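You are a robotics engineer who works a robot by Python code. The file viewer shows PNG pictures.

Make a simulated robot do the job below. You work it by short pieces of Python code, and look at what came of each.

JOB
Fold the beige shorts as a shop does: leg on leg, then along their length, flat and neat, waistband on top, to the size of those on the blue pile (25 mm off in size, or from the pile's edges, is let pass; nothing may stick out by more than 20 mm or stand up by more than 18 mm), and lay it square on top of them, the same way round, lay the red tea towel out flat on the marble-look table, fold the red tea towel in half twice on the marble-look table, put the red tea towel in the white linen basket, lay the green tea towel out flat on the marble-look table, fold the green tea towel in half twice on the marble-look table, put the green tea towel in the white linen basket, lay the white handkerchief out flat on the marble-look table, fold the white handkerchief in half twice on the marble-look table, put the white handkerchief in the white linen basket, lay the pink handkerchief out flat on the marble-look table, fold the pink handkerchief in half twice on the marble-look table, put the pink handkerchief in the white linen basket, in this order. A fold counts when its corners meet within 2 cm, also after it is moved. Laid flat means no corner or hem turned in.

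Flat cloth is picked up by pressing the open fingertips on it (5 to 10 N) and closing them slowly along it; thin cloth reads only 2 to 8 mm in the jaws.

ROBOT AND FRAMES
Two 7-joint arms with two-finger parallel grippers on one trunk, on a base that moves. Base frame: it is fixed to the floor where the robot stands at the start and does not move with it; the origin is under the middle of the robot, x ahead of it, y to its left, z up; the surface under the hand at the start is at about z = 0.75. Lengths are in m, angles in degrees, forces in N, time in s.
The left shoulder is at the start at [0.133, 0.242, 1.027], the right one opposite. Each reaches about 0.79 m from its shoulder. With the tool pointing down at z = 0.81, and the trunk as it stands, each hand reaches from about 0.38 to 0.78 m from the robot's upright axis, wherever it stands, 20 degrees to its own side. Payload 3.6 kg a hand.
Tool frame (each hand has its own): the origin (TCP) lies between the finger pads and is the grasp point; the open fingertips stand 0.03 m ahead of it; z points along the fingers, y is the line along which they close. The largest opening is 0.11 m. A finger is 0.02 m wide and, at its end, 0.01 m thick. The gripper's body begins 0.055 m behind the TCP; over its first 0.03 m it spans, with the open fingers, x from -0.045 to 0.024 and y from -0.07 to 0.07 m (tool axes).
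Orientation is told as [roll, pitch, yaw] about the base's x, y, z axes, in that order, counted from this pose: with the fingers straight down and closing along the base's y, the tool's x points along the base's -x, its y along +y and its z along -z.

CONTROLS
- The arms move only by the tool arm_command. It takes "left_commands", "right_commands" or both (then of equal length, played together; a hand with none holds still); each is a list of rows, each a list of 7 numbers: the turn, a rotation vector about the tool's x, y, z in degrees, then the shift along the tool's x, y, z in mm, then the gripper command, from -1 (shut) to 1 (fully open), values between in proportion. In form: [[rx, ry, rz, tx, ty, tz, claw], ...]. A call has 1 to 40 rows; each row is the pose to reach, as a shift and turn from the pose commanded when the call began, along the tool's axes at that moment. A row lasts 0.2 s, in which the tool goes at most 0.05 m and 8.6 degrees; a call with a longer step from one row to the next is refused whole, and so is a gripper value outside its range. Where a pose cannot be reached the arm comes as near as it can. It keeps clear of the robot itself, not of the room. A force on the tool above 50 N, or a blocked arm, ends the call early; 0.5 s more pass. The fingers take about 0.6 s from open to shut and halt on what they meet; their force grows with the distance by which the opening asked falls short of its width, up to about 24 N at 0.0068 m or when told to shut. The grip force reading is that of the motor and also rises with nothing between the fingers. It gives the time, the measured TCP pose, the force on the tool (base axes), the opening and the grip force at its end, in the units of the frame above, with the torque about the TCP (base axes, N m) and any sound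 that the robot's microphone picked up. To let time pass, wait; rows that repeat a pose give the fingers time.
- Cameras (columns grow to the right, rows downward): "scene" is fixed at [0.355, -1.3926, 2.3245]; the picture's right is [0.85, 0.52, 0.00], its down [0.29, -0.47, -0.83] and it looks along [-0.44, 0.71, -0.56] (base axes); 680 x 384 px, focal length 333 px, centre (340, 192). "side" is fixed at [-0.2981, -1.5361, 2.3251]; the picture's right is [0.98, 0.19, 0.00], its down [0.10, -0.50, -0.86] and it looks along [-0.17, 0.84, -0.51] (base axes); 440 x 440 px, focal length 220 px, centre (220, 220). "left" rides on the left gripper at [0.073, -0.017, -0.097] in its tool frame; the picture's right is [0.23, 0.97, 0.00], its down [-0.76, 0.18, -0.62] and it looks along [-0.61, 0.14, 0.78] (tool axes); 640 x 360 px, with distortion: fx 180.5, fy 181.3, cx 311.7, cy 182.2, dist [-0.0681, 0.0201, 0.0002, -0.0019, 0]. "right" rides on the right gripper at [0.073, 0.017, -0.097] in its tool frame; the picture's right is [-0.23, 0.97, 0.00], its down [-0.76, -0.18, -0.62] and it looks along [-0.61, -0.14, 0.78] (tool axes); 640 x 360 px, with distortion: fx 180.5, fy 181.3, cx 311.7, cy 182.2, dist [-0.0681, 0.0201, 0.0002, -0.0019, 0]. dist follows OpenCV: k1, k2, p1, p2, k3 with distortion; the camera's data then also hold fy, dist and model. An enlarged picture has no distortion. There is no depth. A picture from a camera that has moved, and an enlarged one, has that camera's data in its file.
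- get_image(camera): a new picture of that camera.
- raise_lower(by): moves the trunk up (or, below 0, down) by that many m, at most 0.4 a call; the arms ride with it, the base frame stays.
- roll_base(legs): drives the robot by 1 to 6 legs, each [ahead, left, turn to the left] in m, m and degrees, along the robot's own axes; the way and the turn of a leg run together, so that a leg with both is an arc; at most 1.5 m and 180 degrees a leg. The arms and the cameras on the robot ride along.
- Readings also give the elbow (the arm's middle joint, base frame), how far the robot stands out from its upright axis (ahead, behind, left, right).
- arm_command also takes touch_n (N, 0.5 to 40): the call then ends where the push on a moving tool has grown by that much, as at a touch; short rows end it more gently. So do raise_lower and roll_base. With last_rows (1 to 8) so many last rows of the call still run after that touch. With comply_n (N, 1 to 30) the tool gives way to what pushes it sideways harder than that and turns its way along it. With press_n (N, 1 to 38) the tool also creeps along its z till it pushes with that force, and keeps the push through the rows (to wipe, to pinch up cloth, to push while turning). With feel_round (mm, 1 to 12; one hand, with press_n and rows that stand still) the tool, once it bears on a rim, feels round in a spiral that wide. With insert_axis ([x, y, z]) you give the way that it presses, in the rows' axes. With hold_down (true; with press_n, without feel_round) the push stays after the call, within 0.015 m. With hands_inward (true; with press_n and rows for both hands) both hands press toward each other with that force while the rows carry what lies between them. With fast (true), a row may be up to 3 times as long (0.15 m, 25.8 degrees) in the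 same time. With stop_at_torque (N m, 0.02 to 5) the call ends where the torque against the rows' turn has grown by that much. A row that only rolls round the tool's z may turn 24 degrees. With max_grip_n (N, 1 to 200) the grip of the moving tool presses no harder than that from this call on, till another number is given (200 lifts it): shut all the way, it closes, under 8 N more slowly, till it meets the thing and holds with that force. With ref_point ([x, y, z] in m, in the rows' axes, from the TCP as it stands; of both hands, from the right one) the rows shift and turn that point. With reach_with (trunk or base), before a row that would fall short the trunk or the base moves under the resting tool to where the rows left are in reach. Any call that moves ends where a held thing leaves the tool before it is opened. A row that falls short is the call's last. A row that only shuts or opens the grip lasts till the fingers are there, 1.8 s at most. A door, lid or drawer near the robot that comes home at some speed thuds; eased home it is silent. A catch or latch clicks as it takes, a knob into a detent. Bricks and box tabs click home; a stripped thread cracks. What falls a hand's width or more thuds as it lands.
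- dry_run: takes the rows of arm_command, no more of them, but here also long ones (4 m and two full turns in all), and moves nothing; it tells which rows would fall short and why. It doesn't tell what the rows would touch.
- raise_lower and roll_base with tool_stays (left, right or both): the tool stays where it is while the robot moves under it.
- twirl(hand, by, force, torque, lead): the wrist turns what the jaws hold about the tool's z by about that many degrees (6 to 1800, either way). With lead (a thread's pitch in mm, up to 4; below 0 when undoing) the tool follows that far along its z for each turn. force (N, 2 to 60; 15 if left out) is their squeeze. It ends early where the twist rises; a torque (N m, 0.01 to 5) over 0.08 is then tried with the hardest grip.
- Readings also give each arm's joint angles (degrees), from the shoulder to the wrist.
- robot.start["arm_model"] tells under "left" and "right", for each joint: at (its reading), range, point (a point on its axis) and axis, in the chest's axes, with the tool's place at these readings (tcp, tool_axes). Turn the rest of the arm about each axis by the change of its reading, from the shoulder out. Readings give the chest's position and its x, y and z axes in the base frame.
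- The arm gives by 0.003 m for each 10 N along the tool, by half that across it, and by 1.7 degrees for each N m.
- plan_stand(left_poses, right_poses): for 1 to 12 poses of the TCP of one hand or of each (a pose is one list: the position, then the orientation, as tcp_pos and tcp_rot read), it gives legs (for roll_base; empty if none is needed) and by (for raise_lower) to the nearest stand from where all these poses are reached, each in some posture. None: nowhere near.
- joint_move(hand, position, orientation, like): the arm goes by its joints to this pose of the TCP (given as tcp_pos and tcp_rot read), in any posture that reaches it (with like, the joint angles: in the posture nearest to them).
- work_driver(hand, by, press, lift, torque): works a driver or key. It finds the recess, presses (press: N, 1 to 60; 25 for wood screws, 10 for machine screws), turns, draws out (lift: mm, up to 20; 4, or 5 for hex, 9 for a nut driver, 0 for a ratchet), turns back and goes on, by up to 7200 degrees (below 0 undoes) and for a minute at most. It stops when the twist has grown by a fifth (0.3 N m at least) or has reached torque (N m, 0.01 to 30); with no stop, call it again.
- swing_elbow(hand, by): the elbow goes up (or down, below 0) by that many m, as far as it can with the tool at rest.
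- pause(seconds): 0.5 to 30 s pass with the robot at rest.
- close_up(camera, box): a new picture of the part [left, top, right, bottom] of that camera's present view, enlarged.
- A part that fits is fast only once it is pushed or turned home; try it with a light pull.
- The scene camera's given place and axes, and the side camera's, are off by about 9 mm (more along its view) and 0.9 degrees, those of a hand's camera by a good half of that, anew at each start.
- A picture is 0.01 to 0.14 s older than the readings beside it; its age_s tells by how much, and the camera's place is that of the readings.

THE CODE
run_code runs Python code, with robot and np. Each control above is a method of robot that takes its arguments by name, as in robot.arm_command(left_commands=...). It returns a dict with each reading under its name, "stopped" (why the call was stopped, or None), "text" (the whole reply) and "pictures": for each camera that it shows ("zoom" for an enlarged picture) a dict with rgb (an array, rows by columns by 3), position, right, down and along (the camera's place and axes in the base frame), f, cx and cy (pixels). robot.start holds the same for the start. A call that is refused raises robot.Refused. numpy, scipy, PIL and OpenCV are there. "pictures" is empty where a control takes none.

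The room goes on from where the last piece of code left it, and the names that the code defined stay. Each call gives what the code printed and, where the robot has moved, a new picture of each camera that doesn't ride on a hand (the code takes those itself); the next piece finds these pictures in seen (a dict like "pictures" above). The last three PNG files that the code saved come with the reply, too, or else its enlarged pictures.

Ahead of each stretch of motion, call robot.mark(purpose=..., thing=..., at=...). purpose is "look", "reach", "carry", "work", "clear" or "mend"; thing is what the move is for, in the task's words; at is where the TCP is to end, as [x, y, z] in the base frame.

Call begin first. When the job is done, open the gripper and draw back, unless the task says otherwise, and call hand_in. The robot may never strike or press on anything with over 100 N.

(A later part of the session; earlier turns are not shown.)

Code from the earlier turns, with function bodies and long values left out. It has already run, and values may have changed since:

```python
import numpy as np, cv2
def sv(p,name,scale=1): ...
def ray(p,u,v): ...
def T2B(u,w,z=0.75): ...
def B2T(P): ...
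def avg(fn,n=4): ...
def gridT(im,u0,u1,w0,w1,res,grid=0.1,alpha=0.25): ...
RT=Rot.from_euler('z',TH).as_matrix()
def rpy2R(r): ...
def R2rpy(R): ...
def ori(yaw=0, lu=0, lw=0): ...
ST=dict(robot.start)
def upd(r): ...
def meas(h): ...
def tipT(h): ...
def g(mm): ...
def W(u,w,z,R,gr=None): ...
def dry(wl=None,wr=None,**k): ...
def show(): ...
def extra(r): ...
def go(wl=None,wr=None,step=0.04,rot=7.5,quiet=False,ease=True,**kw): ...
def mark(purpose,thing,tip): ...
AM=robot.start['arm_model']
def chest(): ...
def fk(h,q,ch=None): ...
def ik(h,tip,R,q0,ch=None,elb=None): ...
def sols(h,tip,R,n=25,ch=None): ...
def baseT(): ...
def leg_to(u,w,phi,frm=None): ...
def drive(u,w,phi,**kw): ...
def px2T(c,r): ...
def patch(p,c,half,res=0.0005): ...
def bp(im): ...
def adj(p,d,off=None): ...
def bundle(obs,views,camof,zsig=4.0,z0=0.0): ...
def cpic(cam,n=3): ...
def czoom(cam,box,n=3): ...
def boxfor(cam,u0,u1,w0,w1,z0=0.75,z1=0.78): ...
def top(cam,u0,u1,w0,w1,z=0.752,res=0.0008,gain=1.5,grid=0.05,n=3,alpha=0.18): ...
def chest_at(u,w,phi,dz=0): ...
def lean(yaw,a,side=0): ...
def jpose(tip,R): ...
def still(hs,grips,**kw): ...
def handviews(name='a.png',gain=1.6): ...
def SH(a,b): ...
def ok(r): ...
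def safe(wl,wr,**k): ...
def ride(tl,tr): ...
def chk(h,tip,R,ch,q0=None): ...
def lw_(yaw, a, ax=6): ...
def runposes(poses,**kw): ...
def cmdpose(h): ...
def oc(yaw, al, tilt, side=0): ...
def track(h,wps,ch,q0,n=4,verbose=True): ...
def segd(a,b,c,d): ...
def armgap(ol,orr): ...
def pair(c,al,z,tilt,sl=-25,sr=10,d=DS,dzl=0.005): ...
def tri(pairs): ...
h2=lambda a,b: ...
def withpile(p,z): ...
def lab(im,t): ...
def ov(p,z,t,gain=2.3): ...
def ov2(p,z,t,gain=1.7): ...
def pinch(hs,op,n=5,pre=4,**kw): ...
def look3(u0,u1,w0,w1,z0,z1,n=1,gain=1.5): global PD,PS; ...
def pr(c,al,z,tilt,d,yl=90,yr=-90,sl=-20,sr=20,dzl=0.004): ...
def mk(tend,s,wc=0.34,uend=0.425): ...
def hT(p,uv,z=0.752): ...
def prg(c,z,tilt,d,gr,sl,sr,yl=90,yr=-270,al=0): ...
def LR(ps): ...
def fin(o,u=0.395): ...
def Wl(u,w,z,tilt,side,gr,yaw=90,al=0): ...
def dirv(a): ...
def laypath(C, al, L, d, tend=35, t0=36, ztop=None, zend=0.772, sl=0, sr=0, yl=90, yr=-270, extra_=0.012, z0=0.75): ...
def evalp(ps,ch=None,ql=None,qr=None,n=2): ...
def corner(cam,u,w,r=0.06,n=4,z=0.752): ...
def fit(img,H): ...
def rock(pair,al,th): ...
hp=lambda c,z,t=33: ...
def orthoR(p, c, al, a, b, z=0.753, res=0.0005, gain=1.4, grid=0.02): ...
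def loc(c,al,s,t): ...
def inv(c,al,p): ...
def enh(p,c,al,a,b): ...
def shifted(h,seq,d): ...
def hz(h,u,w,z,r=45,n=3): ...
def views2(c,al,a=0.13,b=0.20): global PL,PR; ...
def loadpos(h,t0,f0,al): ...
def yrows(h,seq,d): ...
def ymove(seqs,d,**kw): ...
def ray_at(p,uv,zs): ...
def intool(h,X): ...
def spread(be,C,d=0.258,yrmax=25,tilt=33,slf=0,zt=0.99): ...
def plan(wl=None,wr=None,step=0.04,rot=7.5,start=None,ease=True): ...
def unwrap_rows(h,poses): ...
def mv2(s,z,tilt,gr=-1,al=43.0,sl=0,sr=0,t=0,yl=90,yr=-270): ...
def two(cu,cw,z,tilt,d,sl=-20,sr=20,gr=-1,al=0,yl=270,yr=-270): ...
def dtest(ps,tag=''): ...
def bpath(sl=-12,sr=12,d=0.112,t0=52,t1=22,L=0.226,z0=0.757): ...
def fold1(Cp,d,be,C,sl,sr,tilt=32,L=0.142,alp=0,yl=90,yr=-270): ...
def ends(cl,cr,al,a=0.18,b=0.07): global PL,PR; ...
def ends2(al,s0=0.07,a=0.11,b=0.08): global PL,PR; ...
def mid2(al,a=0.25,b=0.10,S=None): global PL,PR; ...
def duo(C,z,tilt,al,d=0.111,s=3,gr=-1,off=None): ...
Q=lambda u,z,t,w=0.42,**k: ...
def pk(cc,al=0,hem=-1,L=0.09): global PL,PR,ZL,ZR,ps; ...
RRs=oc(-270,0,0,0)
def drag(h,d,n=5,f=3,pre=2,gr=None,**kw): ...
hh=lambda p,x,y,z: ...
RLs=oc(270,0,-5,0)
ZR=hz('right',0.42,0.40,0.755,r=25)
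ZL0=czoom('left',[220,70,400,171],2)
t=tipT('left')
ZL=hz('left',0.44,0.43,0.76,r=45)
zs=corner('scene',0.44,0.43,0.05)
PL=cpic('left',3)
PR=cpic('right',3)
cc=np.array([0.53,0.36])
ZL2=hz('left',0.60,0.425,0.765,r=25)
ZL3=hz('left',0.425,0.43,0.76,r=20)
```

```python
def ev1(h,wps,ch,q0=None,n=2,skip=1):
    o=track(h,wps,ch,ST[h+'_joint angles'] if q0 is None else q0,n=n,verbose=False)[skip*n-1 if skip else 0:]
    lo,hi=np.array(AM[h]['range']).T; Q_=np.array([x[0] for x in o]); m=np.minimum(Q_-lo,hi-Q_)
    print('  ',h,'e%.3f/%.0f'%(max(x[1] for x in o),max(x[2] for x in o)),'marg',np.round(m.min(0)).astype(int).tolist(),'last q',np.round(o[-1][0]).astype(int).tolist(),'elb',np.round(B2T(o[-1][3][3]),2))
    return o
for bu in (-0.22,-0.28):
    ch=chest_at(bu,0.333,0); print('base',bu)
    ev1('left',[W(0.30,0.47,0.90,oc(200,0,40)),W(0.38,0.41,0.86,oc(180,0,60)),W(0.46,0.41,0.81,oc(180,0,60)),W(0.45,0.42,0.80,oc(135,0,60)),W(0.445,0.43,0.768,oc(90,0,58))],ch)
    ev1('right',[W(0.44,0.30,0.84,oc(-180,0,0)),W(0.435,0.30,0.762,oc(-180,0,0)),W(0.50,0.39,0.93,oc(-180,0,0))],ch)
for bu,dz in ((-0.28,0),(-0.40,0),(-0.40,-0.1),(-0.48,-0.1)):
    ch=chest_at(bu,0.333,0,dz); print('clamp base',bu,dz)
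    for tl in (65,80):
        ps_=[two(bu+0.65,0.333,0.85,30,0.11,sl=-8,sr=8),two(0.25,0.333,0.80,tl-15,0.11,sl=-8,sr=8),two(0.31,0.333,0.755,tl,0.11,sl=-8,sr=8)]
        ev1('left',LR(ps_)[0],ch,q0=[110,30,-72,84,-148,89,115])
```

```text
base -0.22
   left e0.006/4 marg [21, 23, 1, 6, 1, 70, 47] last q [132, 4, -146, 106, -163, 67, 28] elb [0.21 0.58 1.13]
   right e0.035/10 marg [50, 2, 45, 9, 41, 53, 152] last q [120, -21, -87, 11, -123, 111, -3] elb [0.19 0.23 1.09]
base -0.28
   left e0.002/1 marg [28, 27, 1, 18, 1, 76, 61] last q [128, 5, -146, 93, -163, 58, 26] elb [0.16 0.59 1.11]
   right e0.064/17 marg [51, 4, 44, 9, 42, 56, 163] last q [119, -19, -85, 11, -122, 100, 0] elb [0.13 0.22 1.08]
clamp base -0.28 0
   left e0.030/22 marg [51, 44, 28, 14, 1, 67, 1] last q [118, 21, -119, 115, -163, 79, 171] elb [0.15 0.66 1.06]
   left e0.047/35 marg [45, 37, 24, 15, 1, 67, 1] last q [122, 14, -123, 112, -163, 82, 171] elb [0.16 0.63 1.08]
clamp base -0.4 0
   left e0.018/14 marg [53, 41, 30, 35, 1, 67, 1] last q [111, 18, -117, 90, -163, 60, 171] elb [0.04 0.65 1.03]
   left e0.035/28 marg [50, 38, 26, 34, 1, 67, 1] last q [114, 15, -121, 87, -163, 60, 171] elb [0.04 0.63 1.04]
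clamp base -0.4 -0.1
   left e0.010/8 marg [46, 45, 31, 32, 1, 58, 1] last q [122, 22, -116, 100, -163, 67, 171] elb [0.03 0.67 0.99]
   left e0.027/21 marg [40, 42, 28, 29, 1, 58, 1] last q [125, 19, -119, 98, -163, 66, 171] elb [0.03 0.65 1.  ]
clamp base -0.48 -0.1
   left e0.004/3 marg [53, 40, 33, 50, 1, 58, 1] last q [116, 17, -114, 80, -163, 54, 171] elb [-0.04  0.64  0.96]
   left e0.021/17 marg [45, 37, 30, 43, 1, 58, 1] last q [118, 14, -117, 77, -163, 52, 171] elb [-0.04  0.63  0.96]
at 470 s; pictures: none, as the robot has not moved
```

```python
def clampR(h,tilt,inw,al=0,yaw=None):
    # fingers point forward (tilt) and inward by inw about the vertical; closing stays in the vertical plane
    return oc((270 if h=='left' else -270) if yaw is None else yaw,al+(-inw if h=='left' else inw),tilt)
for bu in (-0.15,-0.25,-0.35):
    ch=chest_at(bu,0.333,0)
    for tl,inw in ((75,30),(75,45),(75,60)):
      for yw in (270,90):
        print(bu,tl,inw,yw,end='')
        q0=[110,30,-72,84,-148,89,115] if yw==270 else [114,33,-105,84,-112,95,-69]
        ev1('left',[W(bu+0.6,0.45,0.85,oc(yw,0,20,-15)),W(0.29,0.43,0.80,clampR('left',tl-20,inw,yaw=yw)),W(0.30,0.39,0.755,clampR('left',tl,inw,yaw=yw))],ch,q0=q0,n=2)
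```

```text
-0.15 75 30 270   left e0.043/13 marg [48, 1, 50, 1, 1, 67, 23] last q [-18, -16, -12, 139, -163, 52, 25] elb [-0.17  0.48  0.77]
-0.15 75 30 90   left e0.043/13 marg [48, 1, 41, 1, 1, 84, 7] last q [-18, -16, -12, 139, -163, 52, -155] elb [-0.17  0.48  0.77]
-0.15 75 45 270   left e0.029/5 marg [61, 34, 69, 1, 1, 67, 42] last q [-5, 11, -14, 137, -152, 52, 40] elb [-0.12  0.63  0.73]
-0.15 75 45 90   left e0.029/5 marg [56, 34, 52, 1, 1, 84, 32] last q [-5, 11, -14, 137, -152, 52, -140] elb [-0.12  0.63  0.73]
-0.15 75 60 270   left e0.005/1 marg [73, 63, 73, 1, 14, 67, 48] last q [30, 55, -52, 131, -149, 17, 92] elb [0.04 0.82 0.84]
-0.15 75 60 90   left e0.004/1 marg [56, 64, 51, 1, 12, 84, 84] last q [30, 55, -52, 131, -149, 17, -88] elb [0.04 0.82 0.84]
-0.25 75 30 270   left e0.015/10 marg [69, 1, 62, 10, 1, 67, 35] last q [3, -22, -2, 125, -163, 60, 20] elb [-0.16  0.46  0.74]
-0.25 75 30 90   left e0.014/10 marg [56, 1, 52, 10, 1, 84, 12] last q [3, -22, -2, 125, -163, 60, -160] elb [-0.16  0.46  0.74]
-0.25 75 45 270   left e0.000/0 marg [73, 48, 75, 12, 4, 67, 48] last q [20, 25, -25, 122, -151, 42, 64] elb [-0.08  0.69  0.74]
-0.25 75 45 90   left e0.000/0 marg [56, 48, 53, 12, 4, 84, 57] last q [20, 25, -26, 122, -151, 42, -115] elb [-0.08  0.7   0.74]
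-0.25 75 60 270   left e0.000/0 marg [73, 63, 74, 20, 27, 67, 48] last q [60, 52, -73, 114, -123, 7, 85] elb [0.03 0.8  0.87]
-0.25 75 60 90   left e0.000/0 marg [56, 64, 46, 20, 23, 84, 91] last q [64, 53, -78, 114, -141, 4, -75] elb [0.04 0.81 0.88]
-0.35 75 30 270   left e0.008/6 marg [73, 14, 63, 29, 1, 67, 42] last q [24, -9, -6, 106, -163, 52, 39] elb [-0.16  0.52  0.72]
-0.35 75 30 90   left e0.008/6 marg [56, 14, 52, 29, 1, 84, 31] last q [24, -9, -6, 106, -163, 52, -141] elb [-0.16  0.52  0.72]
-0.35 75 45 270   left e0.000/0 marg [73, 60, 75, 31, 14, 67, 48] last q [52, 37, -54, 101, -150, 21, 98] elb [-0.06  0.74  0.82]
-0.35 75 45 90   left e0.000/0 marg [56, 60, 52, 31, 13, 84, 90] last q [53, 37, -55, 101, -150, 21, -82] elb [-0.06  0.74  0.82]
-0.35 75 60 270   left e0.000/0 marg [73, 58, 75, 34, 28, 67, 48] last q [54, 35, -49, 91, -89, 31, 29] elb [-0.05  0.74  0.82]
-0.35 75 60 90   left e0.000/0 marg [56, 62, 54, 34, 42, 84, 18] last q [61, 39, -61, 91, -75, 23, -154] elb [-0.03  0.75  0.85]
at 470 s; pictures: none, as the robot has not moved
```

```python
A_=[W(0.47,0.46,0.85,oc(200,0,0),g(40)),W(0.49,0.51,0.88,oc(100,0,10,-10),g(36)),W(0.48,0.53,0.88,oc(5,0,25,-15),g(30))]
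B_=[W(0.585,0.303,0.80,oc(-260,0,0),g(46)),W(0.51,0.295,0.83,oc(-215,0,0),g(46)),W(0.445,0.30,0.81,oc(-180,0,0),g(46))]
r=dry(A_,B_,rot=18); print(evalp(list(zip(A_,B_))))
for tl,sd in((45,0),(45,-15),(50,-20)):
    ev1('left',A_+[W(0.47,0.42,0.84,oc(0,0,tl,sd)),W(0.51,0.41,0.82,oc(0,0,tl,sd))],chest(),skip=3)
    ev1('left',A_+[W(0.47,0.42,0.84,oc(0,-20,tl,0)),W(0.51,0.41,0.82,oc(0,-20,tl,0))],chest(),skip=3)
```

```text
dry 17 rows: every row is in reach
 l e0.000/0 marg [30, 57, 33, 4, 46, 61, 51] minelbz 1.06 r e0.000/0 marg [52, 36, 48, 29, 43, 60, 53] minelbz 1.02 gap 0.185
   left e0.010/2 marg [21, 29, 13, 1, 12, 71, 51] last q [146, 6, -134, 135, -152, 78, -61] elb [0.39 0.59 1.2 ]
   left e0.019/4 marg [26, 45, 12, 1, 1, 80, 51] last q [142, 22, -135, 139, -163, 68, -79] elb [0.39 0.67 1.17]
   left e0.023/4 marg [26, 45, 13, 1, 1, 80, 51] last q [142, 22, -134, 139, -163, 68, -66] elb [0.39 0.68 1.17]
   left e0.019/4 marg [26, 45, 12, 1, 1, 80, 51] last q [142, 22, -135, 139, -163, 68, -79] elb [0.39 0.67 1.17]
   left e0.031/8 marg [30, 54, 19, 1, 1, 82, 51] last q [133, 34, -126, 139, -163, 68, -81] elb [0.39 0.73 1.13]
   left e0.028/5 marg [23, 40, 11, 1, 1, 78, 51] last q [145, 19, -136, 139, -163, 68, -75] elb [0.39 0.66 1.19]
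at 470 s; pictures: scene, side
```

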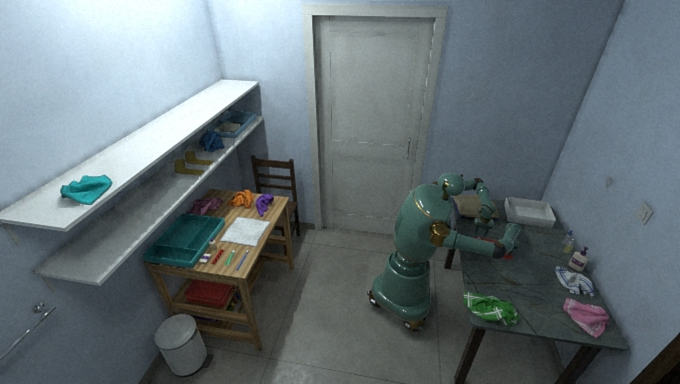

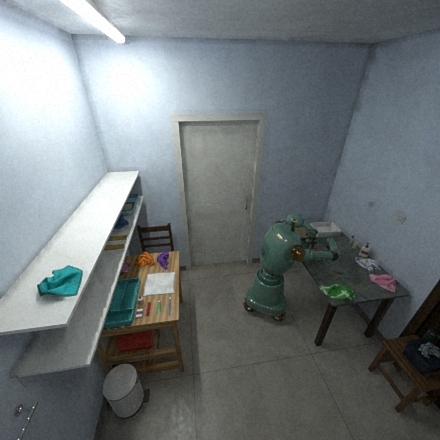

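```python
for bu in (-0.10,-0.14):
    ch=chest_at(bu,0.333,0); print(bu)
    pre_=[W(bu+0.47,0.46,0.85,oc(200,0,0),g(40)),W(bu+0.52,0.51,0.88,oc(100,0,10,-5),g(36)),W(bu+0.56,0.53,0.88,oc(5,0,25,-5),g(30))]
    for tl,yw in((45,0),(45,-12),(50,0)):
        ev1('left',pre_+[W(0.44,0.42,0.85,oc(0,yw,tl)),W(0.49,0.41,0.81,oc(0,yw,tl))],ch,skip=3)
    ev1('right',[W(bu+0.55,0.30,0.84,oc(-200,0,0)),W(0.44,0.30,0.762,oc(-180,0,0)),W(0.50,0.39,0.93,oc(-180,0,0))],ch)
```

```text
-0.1
   left e0.000/0 marg [27, 36, 13, 12, 12, 83, 49] last q [138, 13, -134, 120, -152, 72, -75] elb [0.31 0.62 1.16]
   left e0.000/0 marg [25, 43, 13, 9, 7, 90, 49] last q [137, 20, -134, 123, -157, 64, -82] elb [0.31 0.66 1.15]
   left e0.000/0 marg [22, 31, 9, 9, 5, 84, 49] last q [139, 8, -138, 122, -159, 75, -67] elb [0.31 0.6  1.17]
   right e0.000/0 marg [42, 15, 44, 48, 49, 50, 111] last q [128, -8, -100, 50, -104, 114, 20] elb [0.32 0.16 1.12]
-0.14
   left e0.000/0 marg [28, 37, 15, 18, 14, 85, 49] last q [134, 14, -132, 112, -149, 69, -82] elb [0.28 0.63 1.14]
   left e0.000/0 marg [28, 43, 14, 17, 11, 90, 49] last q [134, 20, -133, 114, -153, 58, -87] elb [0.27 0.66 1.14]
   left e0.000/0 marg [26, 34, 11, 16, 7, 86, 49] last q [136, 11, -136, 114, -157, 71, -73] elb [0.28 0.61 1.15]
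   right e0.000/0 marg [46, 3, 44, 19, 50, 42, 111] last q [124, -20, -99, 21, -114, 122, -1] elb [0.27 0.22 1.1 ]
at 470 s; pictures: none, as the robot has not moved
```

```python
A_=[W(0.48,0.46,0.85,oc(200,0,0),g(40)),W(0.52,0.50,0.87,oc(100,0,10,-5),g(36)),W(0.55,0.51,0.88,oc(5,0,28,-5),g(30))]
B_=[W(0.587,0.303,0.79,oc(-265,0,0),g(46)),W(0.565,0.298,0.825,oc(-220,0,0),g(46)),W(0.545,0.298,0.815,oc(-180,0,0),g(46))]
r=dry(A_,B_,rot=18)
if ok(r):
    mark('mend','red tea towel',(0.445,0.298,0.815))
    go(A_,B_,rot=18,fast=True,quiet=True); drive(-0.10,0.333,0)
    PL=cpic('left',3); PR=cpic('right',3)
    ZR=hz('right',0.44,0.31,0.765,r=45); ZL=hz('left',0.43,0.33,0.765,r=40)
    sv(np.clip(np.vstack([ZR['rgb'],ZL['rgb']])*1.8,0,255),'a.png',1.5)
    ps=czoom('scene',boxfor('scene',0.38,0.56,0.25,0.47),3); sv(np.clip(ps['rgb']*1.6,0,255),'c.png',2)
```

```text
dry 16 rows: every row is in reach
  >> left joints allow a turn about the tool's z of: [70.0, -320.0] | right joints allow a turn about the tool's z of: [150.0, -210.0]
left tip [0.4511 0.5081 0.8789] rot [-7.7, -27.3, 25.3] F [-0.1, 0.9, -1.0] w 0.0295 gf 0.1 elb [0.235 0.785 1.148] q [143.1, 46.3, -120.5, 127.0, -121.7, 72.9, -113.7]
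right tip [0.4451 0.2962 0.8135] rot [0.2, -0.1, -160.3] F [0.1, 0.2, -0.8] w 0.0469 gf 0.1 elb [0.335 0.032 1.073] q [118.1, 16.4, -101.2, 91.8, -110.8, 97.9, 43.9]
t 475.7 base [-0.099  0.335] -0.4 chest [0.015 0.336 1.033] stopped None
at 476 s; pictures: scene, side, a.png, c.png
```

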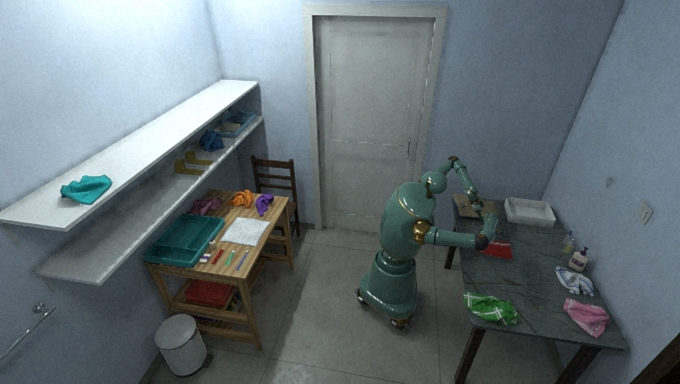

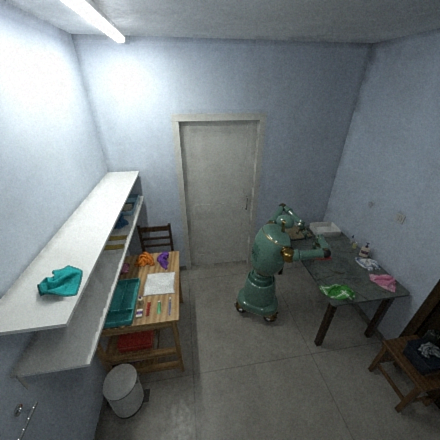

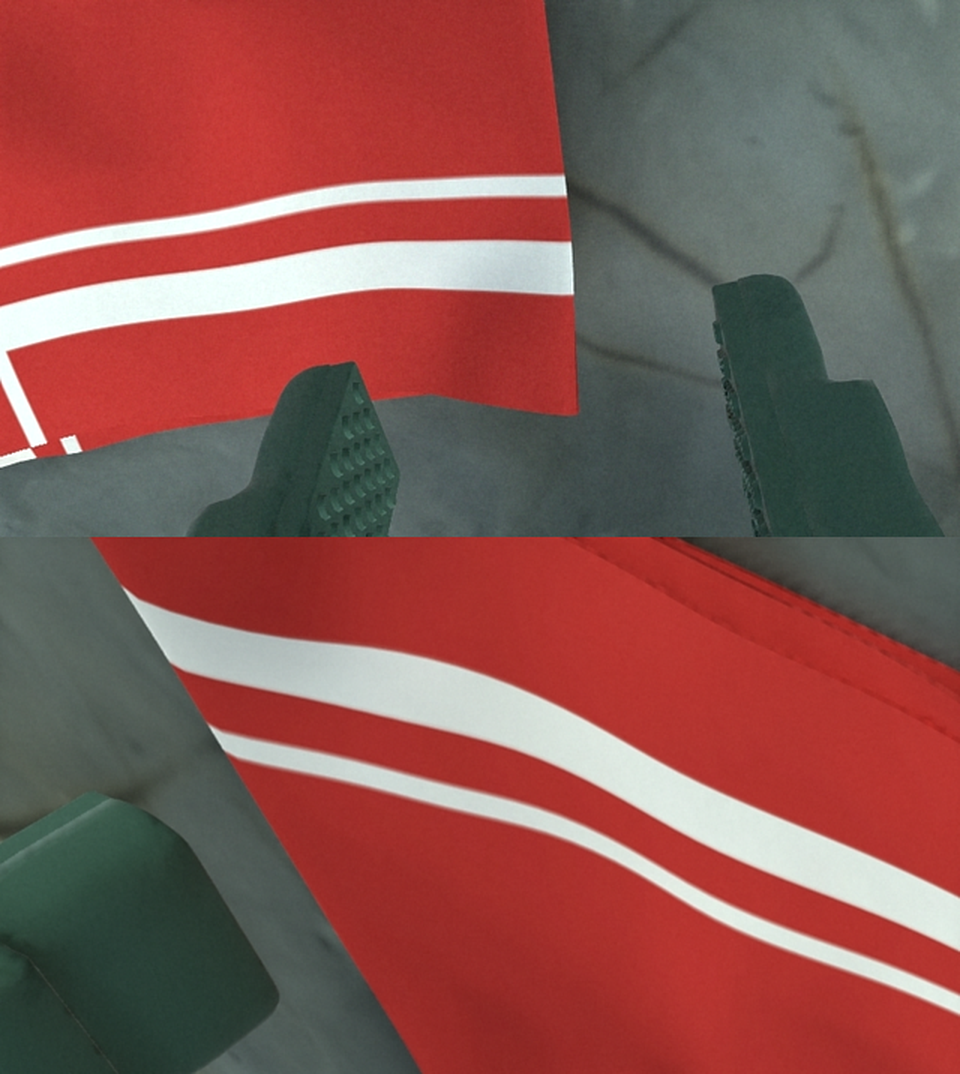

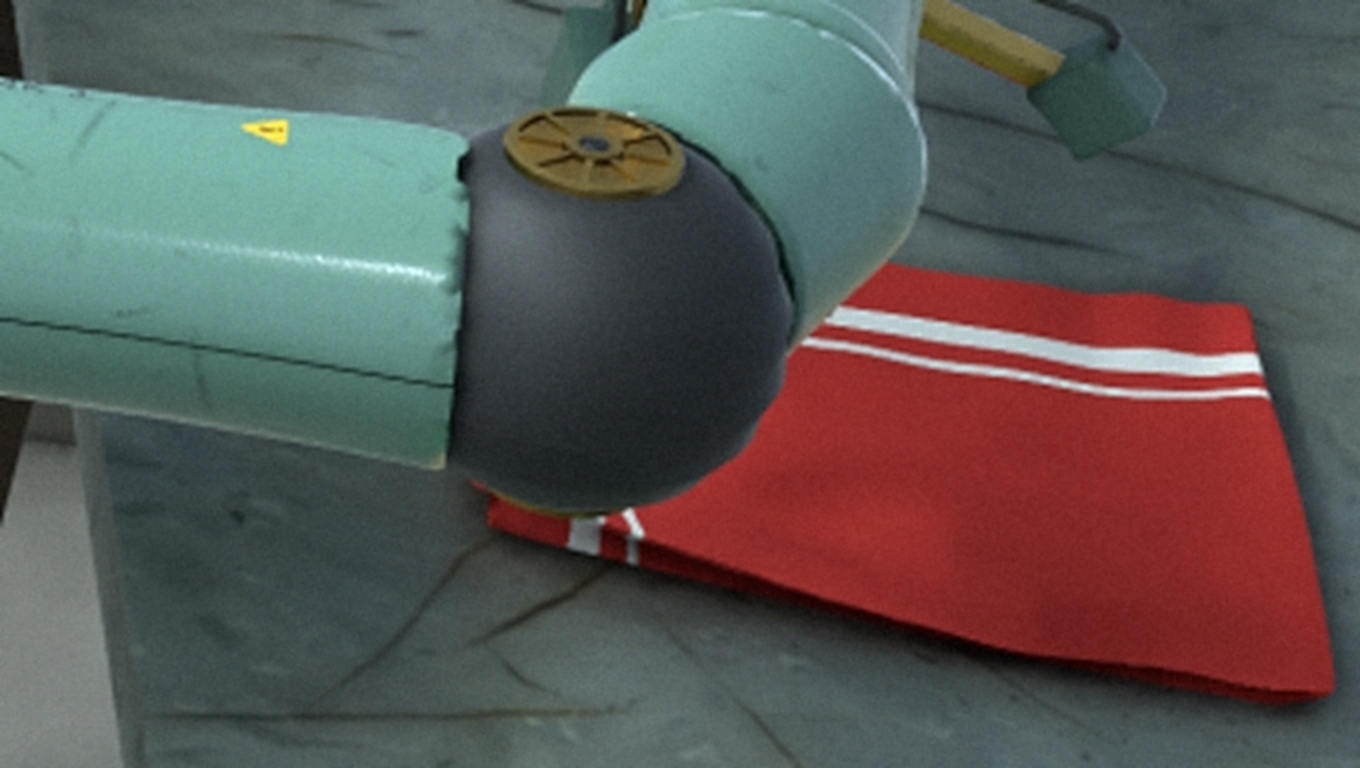

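```python
print('upper edge at thin stripe',tri([(ZR,(566/1.5,187/1.5)),(ZL,(218/1.5,200/1.5)),(ps,h2(640,535))]))
print('upper edge at thick',tri([(ZR,(572/1.5,268/1.5)),(ZL,(147/1.5,90/1.5))]))
print(hT(ps,(632,562),0.752),hT(ps,(632,562),0.757))
Z1=hz('left',0.41,0.31,0.765,r=28); Z2=hz('left',0.42,0.42,0.76,r=22)
sv(np.clip(Z1['rgb']*2.2,0,255),'a.png',2); sv(np.clip(Z2['rgb']*2.2,0,255),'b.png',2); sv(np.clip(PL['rgb']*1.6,0,255),'c.png',2)
```

```text
upper edge at thin stripe (array([0.4547, 0.2873, 0.77  ]), array([4.1, 3.1, 3.6]))
upper edge at thick (array([0.4421, 0.2917, 0.7773]), array([2.1, 2.1]))
[0.45616512 0.29021114 0.752     ] [0.45425907 0.28473557 0.757     ]
Traceback (most recent call last):
  File "code10", line 34, in czoom
    def czoom(cam,box,n=3): return adj(avg(lambda:zoom(cam,box),n),CAL[cam])
                                       ~~~^^^^^^^^^^^^^^^^^^^^^^^^
  File "code4", line 6, in avg
    ps=[fn() for i in range(n)]; p=dict(ps[0]); p['rgb']=np.mean([q['rgb'].astype(float) for q in ps],0); return p
        ~~^^
  File "code10", line 34, in <lambda>
    def czoom(cam,box,n=3): return adj(avg(lambda:zoom(cam,box),n),CAL[cam])
                                                  ~~~~^^^^^^^^^
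  File "code2", line 45, in zoom
    def zoom(cam,box): return robot.close_up(camera=cam,box=box)['pictures']['zoom']
                              ~~~~~~~~~~~~~~^^^^^^^^^^^^^^^^^^^^
Refused: -45 is not a number from 0 to 360
at 476 s; pictures: none, as the robot has not moved
```

```python
sv(np.clip(PL['rgb']*1.6,0,255),'c.png',2)
Z1=hz('left',0.41,0.31,0.765,r=28); sv(np.clip(Z1['rgb']*2.2,0,255),'a.png',2)
zd=czoom('side',boxfor('side',0.38,0.66,0.26,0.46),4); sv(np.clip(zd['rgb']*1.8,0,255),'b.png',2)
```

```text
Traceback (most recent call last):
  File "code10", line 34, in czoom
    def czoom(cam,box,n=3): return adj(avg(lambda:zoom(cam,box),n),CAL[cam])
                                       ~~~^^^^^^^^^^^^^^^^^^^^^^^^
  File "code4", line 6, in avg
    ps=[fn() for i in range(n)]; p=dict(ps[0]); p['rgb']=np.mean([q['rgb'].astype(float) for q in ps],0); return p
        ~~^^
  File "code10", line 34, in <lambda>
    def czoom(cam,box,n=3): return adj(avg(lambda:zoom(cam,box),n),CAL[cam])
                                                  ~~~~^^^^^^^^^
  File "code2", line 45, in zoom
    def zoom(cam,box): return robot.close_up(camera=cam,box=box)['pictures']['zoom']
                              ~~~~~~~~~~~~~~^^^^^^^^^^^^^^^^^^^^
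Refused: -45 is not a number from 0 to 360
at 476 s; pictures: c.png
```

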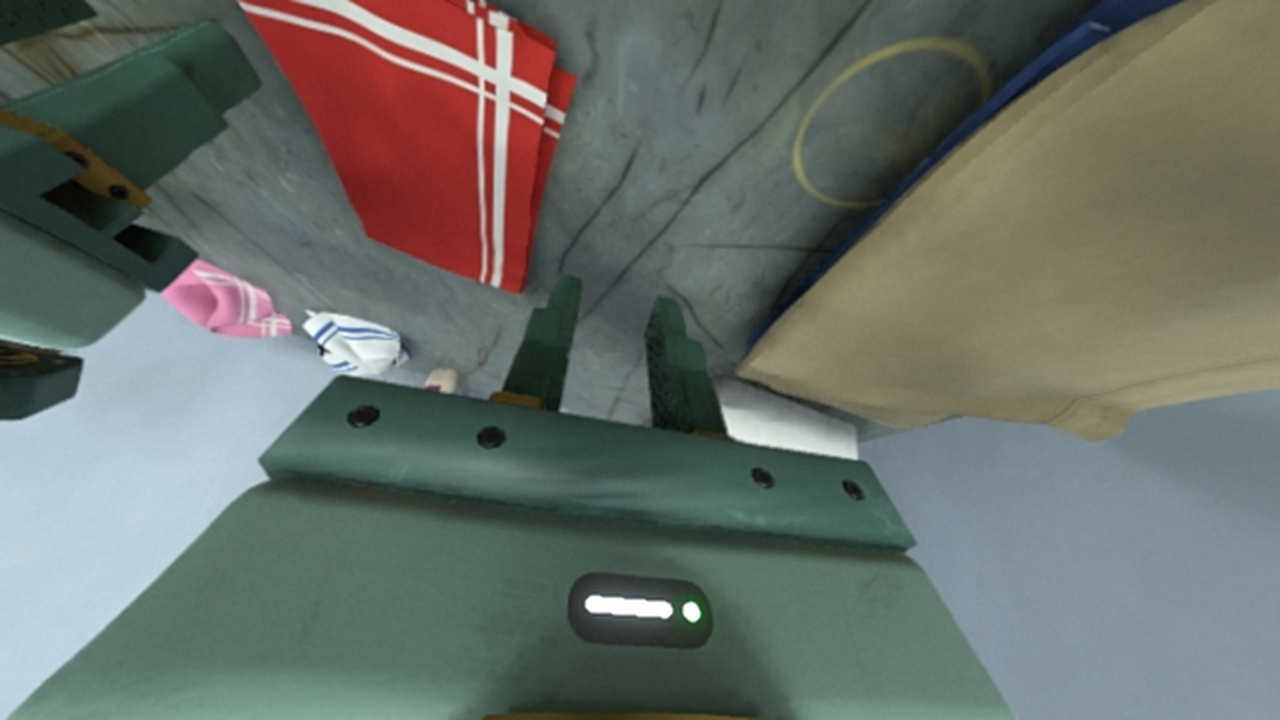

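```python
Rsc=oc(-180,0,0,50)
B_=[W(0.44,0.275,0.805,oc(-180,0,0,25),g(34)),W(0.44,0.268,0.786,Rsc,g(30))]
r=dry(None,B_)
if ok(r):
    go(None,B_,step=0.03)
    ZR=hz('right',0.44,0.295,0.77,r=40); sv(np.clip(ZR['rgb']*1.8,0,255),'a.png',2)
    ps=czoom('scene',boxfor('scene',0.38,0.52,0.24,0.36),3); sv(np.clip(ps['rgb']*1.6,0,255),'c.png',2)
    PL=cpic('left',3); sv(np.clip(czoom('left',[40,0,220,101],3)['rgb']*1.8,0,255),'b.png',2)
```

```text
dry 8 rows: every row is in reach
  >> right joints allow a turn about the tool's z of: [150.0, -190.0]
left tip [0.4508 0.508  0.8793] rot [-7.7, -27.3, 25.3] F [-0.3, 0.7, -0.9] w 0.0295 gf 0.1 elb [0.235 0.785 1.148] q [143.1, 46.3, -120.5, 127.0, -121.7, 72.8, -113.7]
right tip [0.4395 0.2678 0.7868] rot [-50.1, 0.1, -160.0] F [-0.3, -0.1, -0.4] w 0.0309 gf 0.0 elb [ 0.246 -0.117  0.94 ] q [84.9, 47.2, -76.8, 103.1, -86.9, 59.7, 24.7]
t 477.8 base [-0.099  0.335] -0.4 chest [0.015 0.336 1.033] stopped None
at 478 s; pictures: scene, side, a.png, c.png, b.png
```

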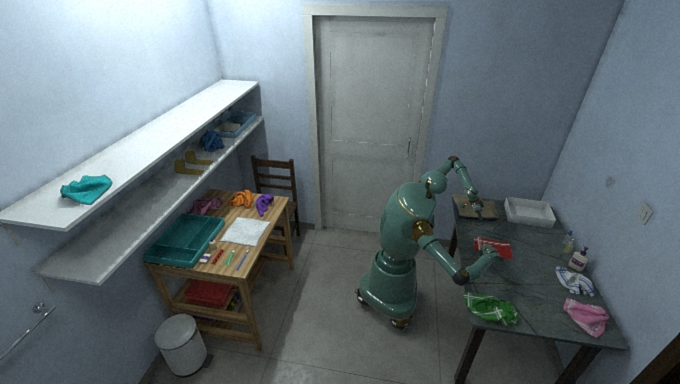

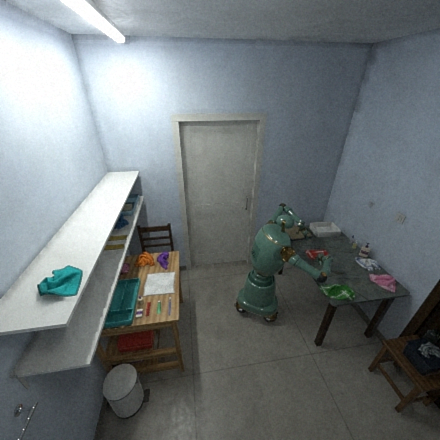

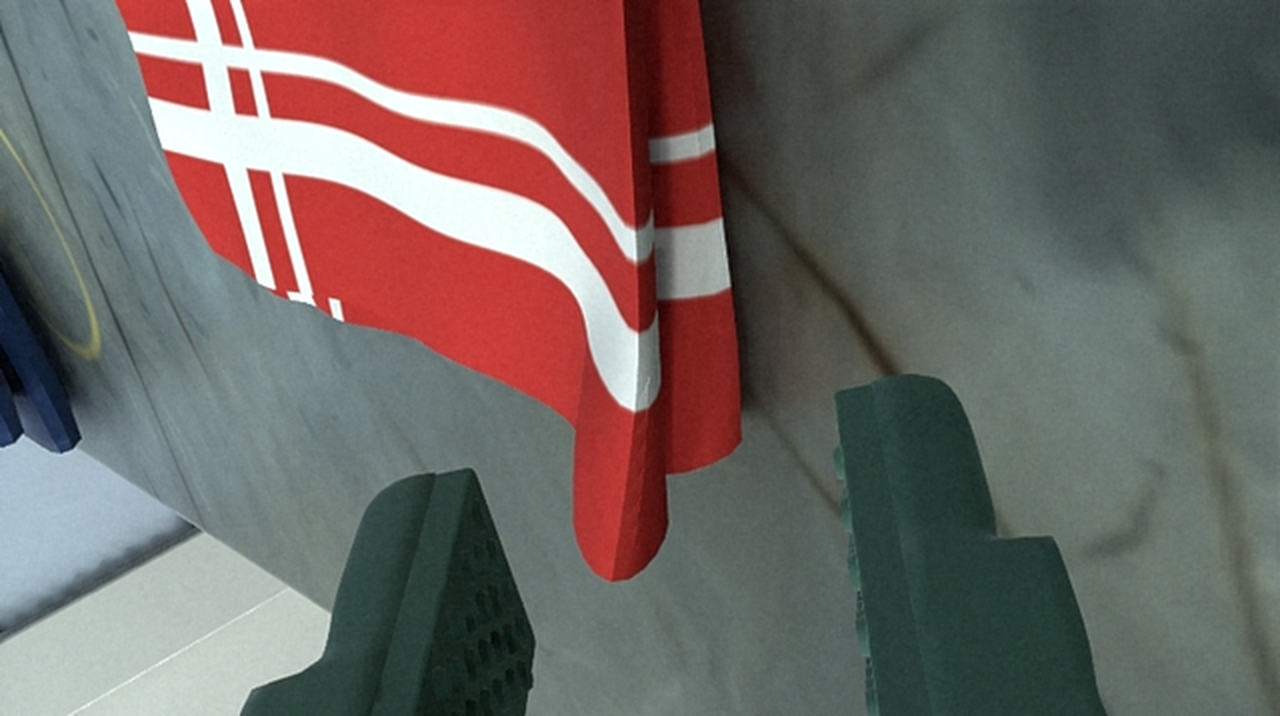

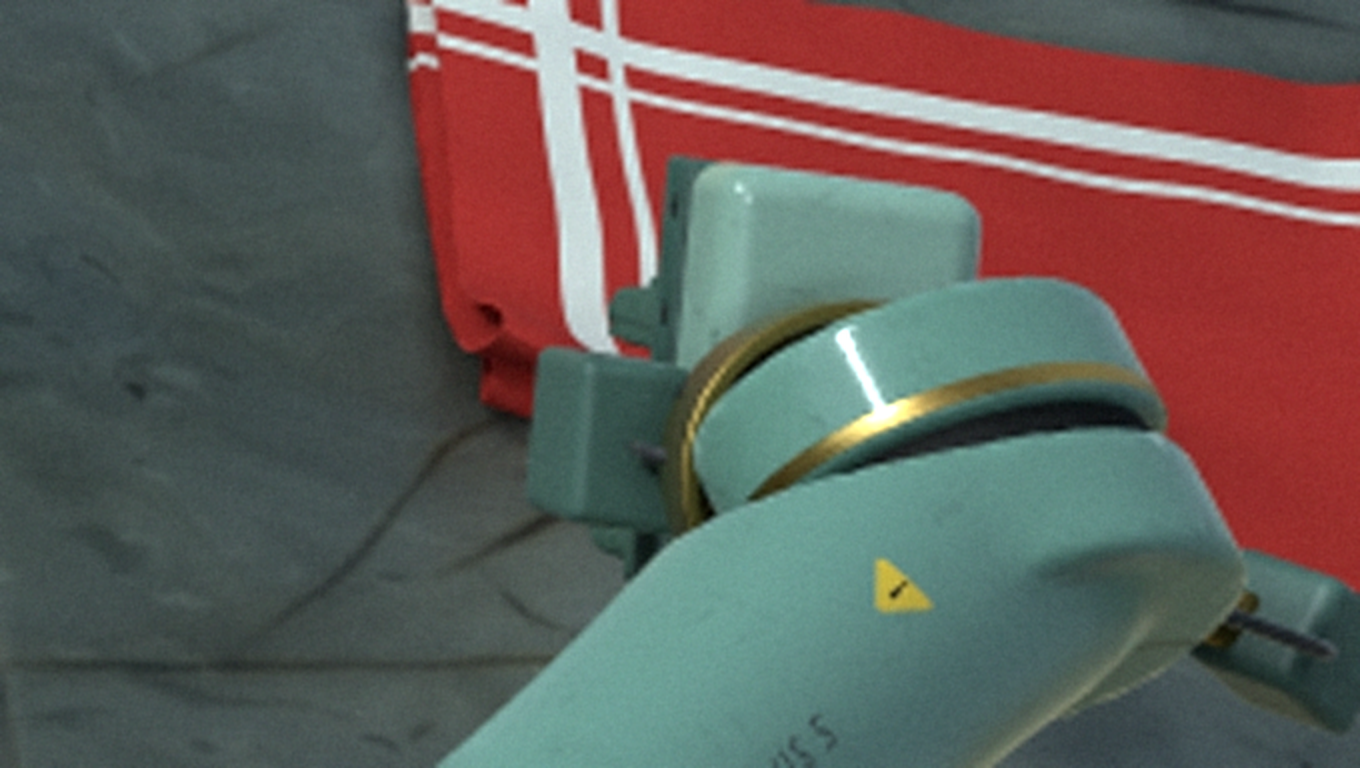

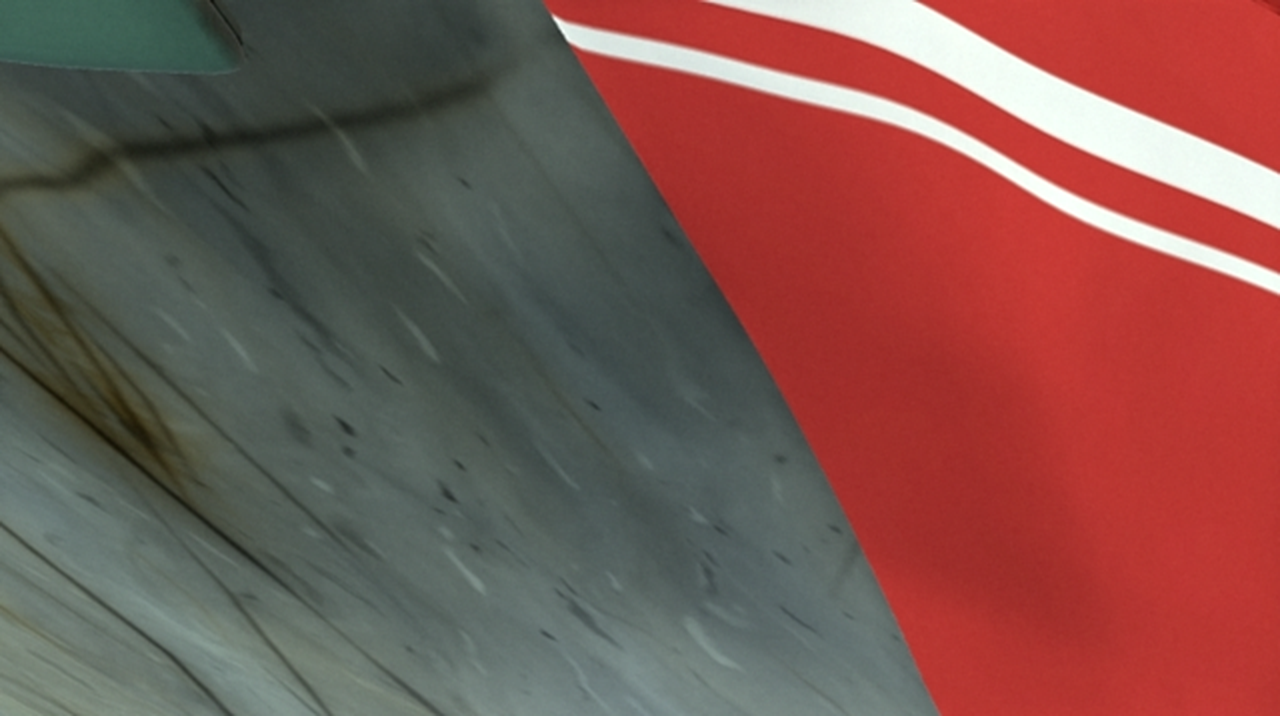

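```python
up_=tri([(ZR,h2(615,580)),(ps,h2(472,350))]); lo_=tri([(ZR,h2(741,440)),(ps,h2(483,405))]); print(up_,lo_)
for nm,uv,u in [('upper thick',(637,372),0.442),('upper thin',(640,246),0.456),('lower thick',(726,255),0.442)]:
    d=RT.T@ray(ZR,uv[0]/2,uv[1]/2); o=B2T(ZR['position']); X=o+d*(u-o[0])/d[0]; print(nm,np.round(X,4),intool('right',X))
print(intool('right',up_[0]),intool('right',lo_[0]))
```

```text
(array([0.4138, 0.2966, 0.7742]), array([5.8, 5.8])) (array([0.42  , 0.3011, 0.7522]), array([3.2, 3.2]))
upper thick [0.442  0.291  0.7736] [ 2.4 -4.8 26.3]
upper thin [0.456  0.2863 0.7722] [16.4 -0.7 23.5]
lower thick [0.442  0.3046 0.7494] [ 2.4  5.1 52.2]
[-25.8  -8.9  30.2] [-19.6   5.1  47.7]
at 478 s; pictures: none, as the robot has not moved
```

```python
Rsc=oc(-180,0,0,52); yv=np.array([np.cos(np.radians(52)),np.sin(np.radians(52))])
def scoop(w,z,op): c=np.array([w,z])+yv*op/2000; return W(0.436,c[0],c[1],Rsc,g(op) if op>3 else -1)
go(None,[scoop(0.278,0.7635,26),scoop(0.304,0.7635,26)],step=0.012,quiet=True)
ZR0=czoom('right',[230,80,400,176],2)
runposes({'right':[scoop(0.304,0.7645,20),scoop(0.304,0.765,14),scoop(0.304,0.766,2.5),scoop(0.304,0.766,2.5),scoop(0.304,0.766,2.5)]}); show()
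ZR=czoom('right',[230,80,400,176],2); sv(np.clip(np.vstack([ZR0['rgb'],ZR['rgb']])*1.8,0,255),'a.png',1.5)
```

```text
>> right joints allow a turn about the tool's z of: [140.0, -200.0]
  >> left_mean force: [-0.25, 0.74, -0.86] | right_mean force: [-0.16, 0.06, -0.6] | right joints allow a turn about the tool's z of: [140.0, -200.0]
left tip [0.4507 0.5082 0.8792] rot [-7.7, -27.3, 25.3] F [-0.3, 0.7, -0.9] w 0.0295 gf 0.1 elb [0.235 0.785 1.148] q [143.1, 46.3, -120.5, 127.0, -121.7, 72.8, -113.7]
right tip [0.4358 0.3048 0.7673] rot [-51.9, -0.1, -159.9] F [-0.1, 0.1, -0.6] w 0.0025 gf 23.0 elb [ 0.258 -0.096  0.922] q [82.2, 42.2, -77.6, 101.8, -89.2, 55.1, 28.1]
t 480.3 base [-0.099  0.335] -0.4 chest [0.015 0.336 1.033] stopped None
at 480 s; pictures: scene, side, a.png
```

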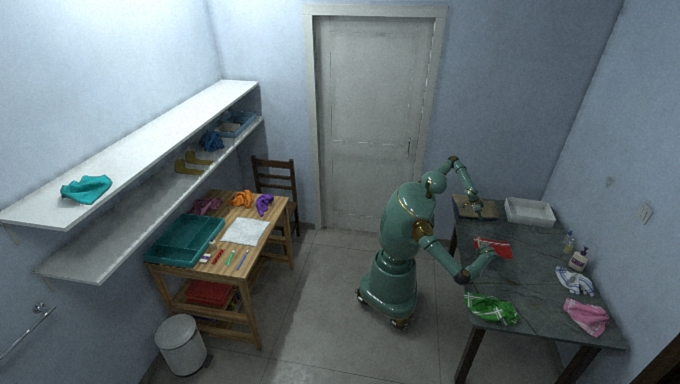

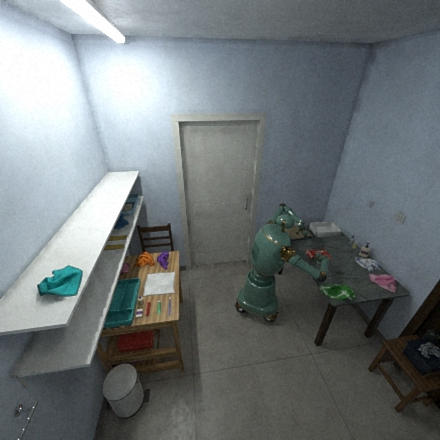

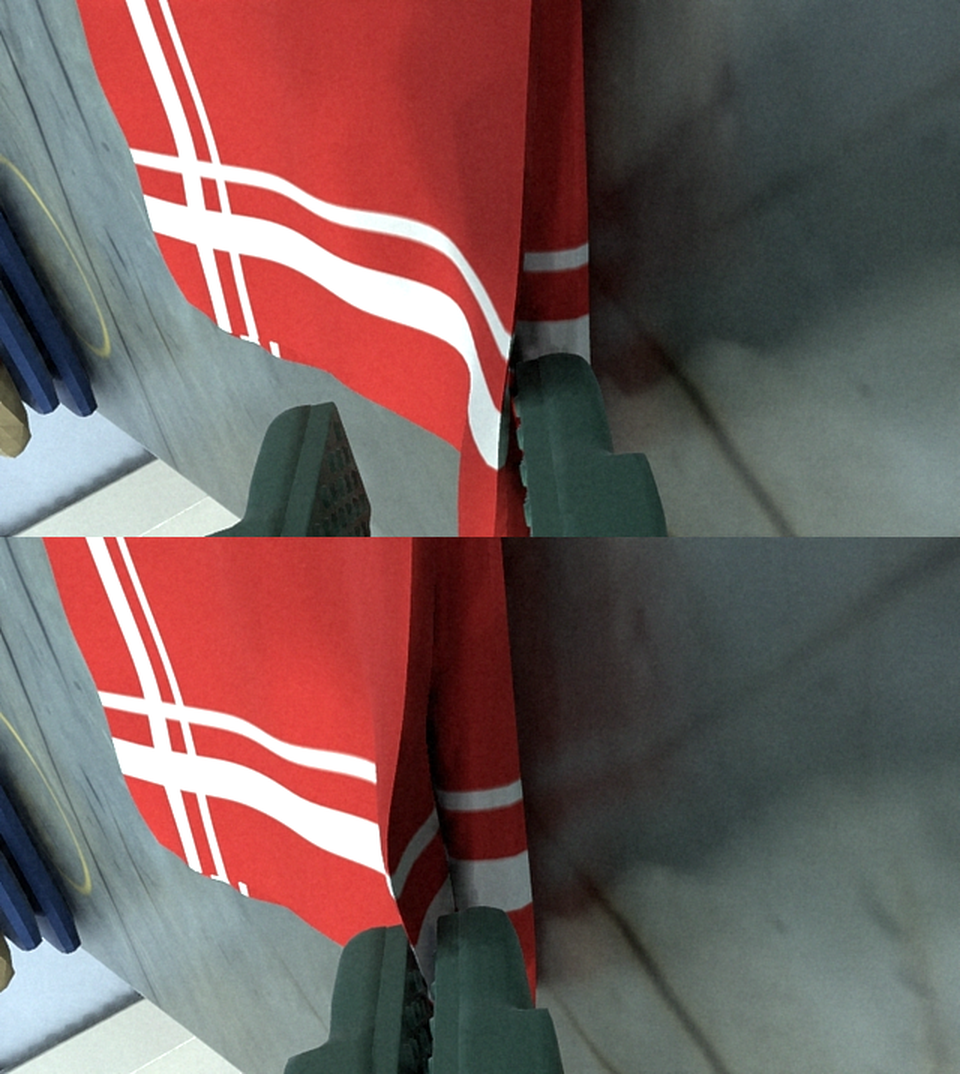

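```python
show()
look3(0.36,0.70,0.22,0.54,0.75,0.85,n=3)
PL=cpic('left',3); PR=cpic('right',3)
sv(np.clip(np.vstack([PL['rgb'],PR['rgb']])*1.5,0,255),'c.png',1.5)
```

```text
left tip [0.4507 0.5082 0.8792] rot [-7.7, -27.3, 25.3] F [-0.3, 0.7, -0.9] w 0.0295 gf 0.1 elb [0.235 0.785 1.148] q [143.1, 46.3, -120.5, 127.0, -121.7, 72.8, -113.7]
right tip [0.4358 0.3048 0.7673] rot [-51.9, -0.1, -159.9] F [-0.1, 0.1, -0.6] w 0.0025 gf 23.0 elb [ 0.258 -0.096  0.922] q [82.2, 42.2, -77.6, 101.8, -89.2, 55.1, 28.1]
t 480.3 base [-0.099  0.335] -0.4 chest [0.015 0.336 1.033] stopped None
at 480 s; pictures: a.png, b.png, c.png
```

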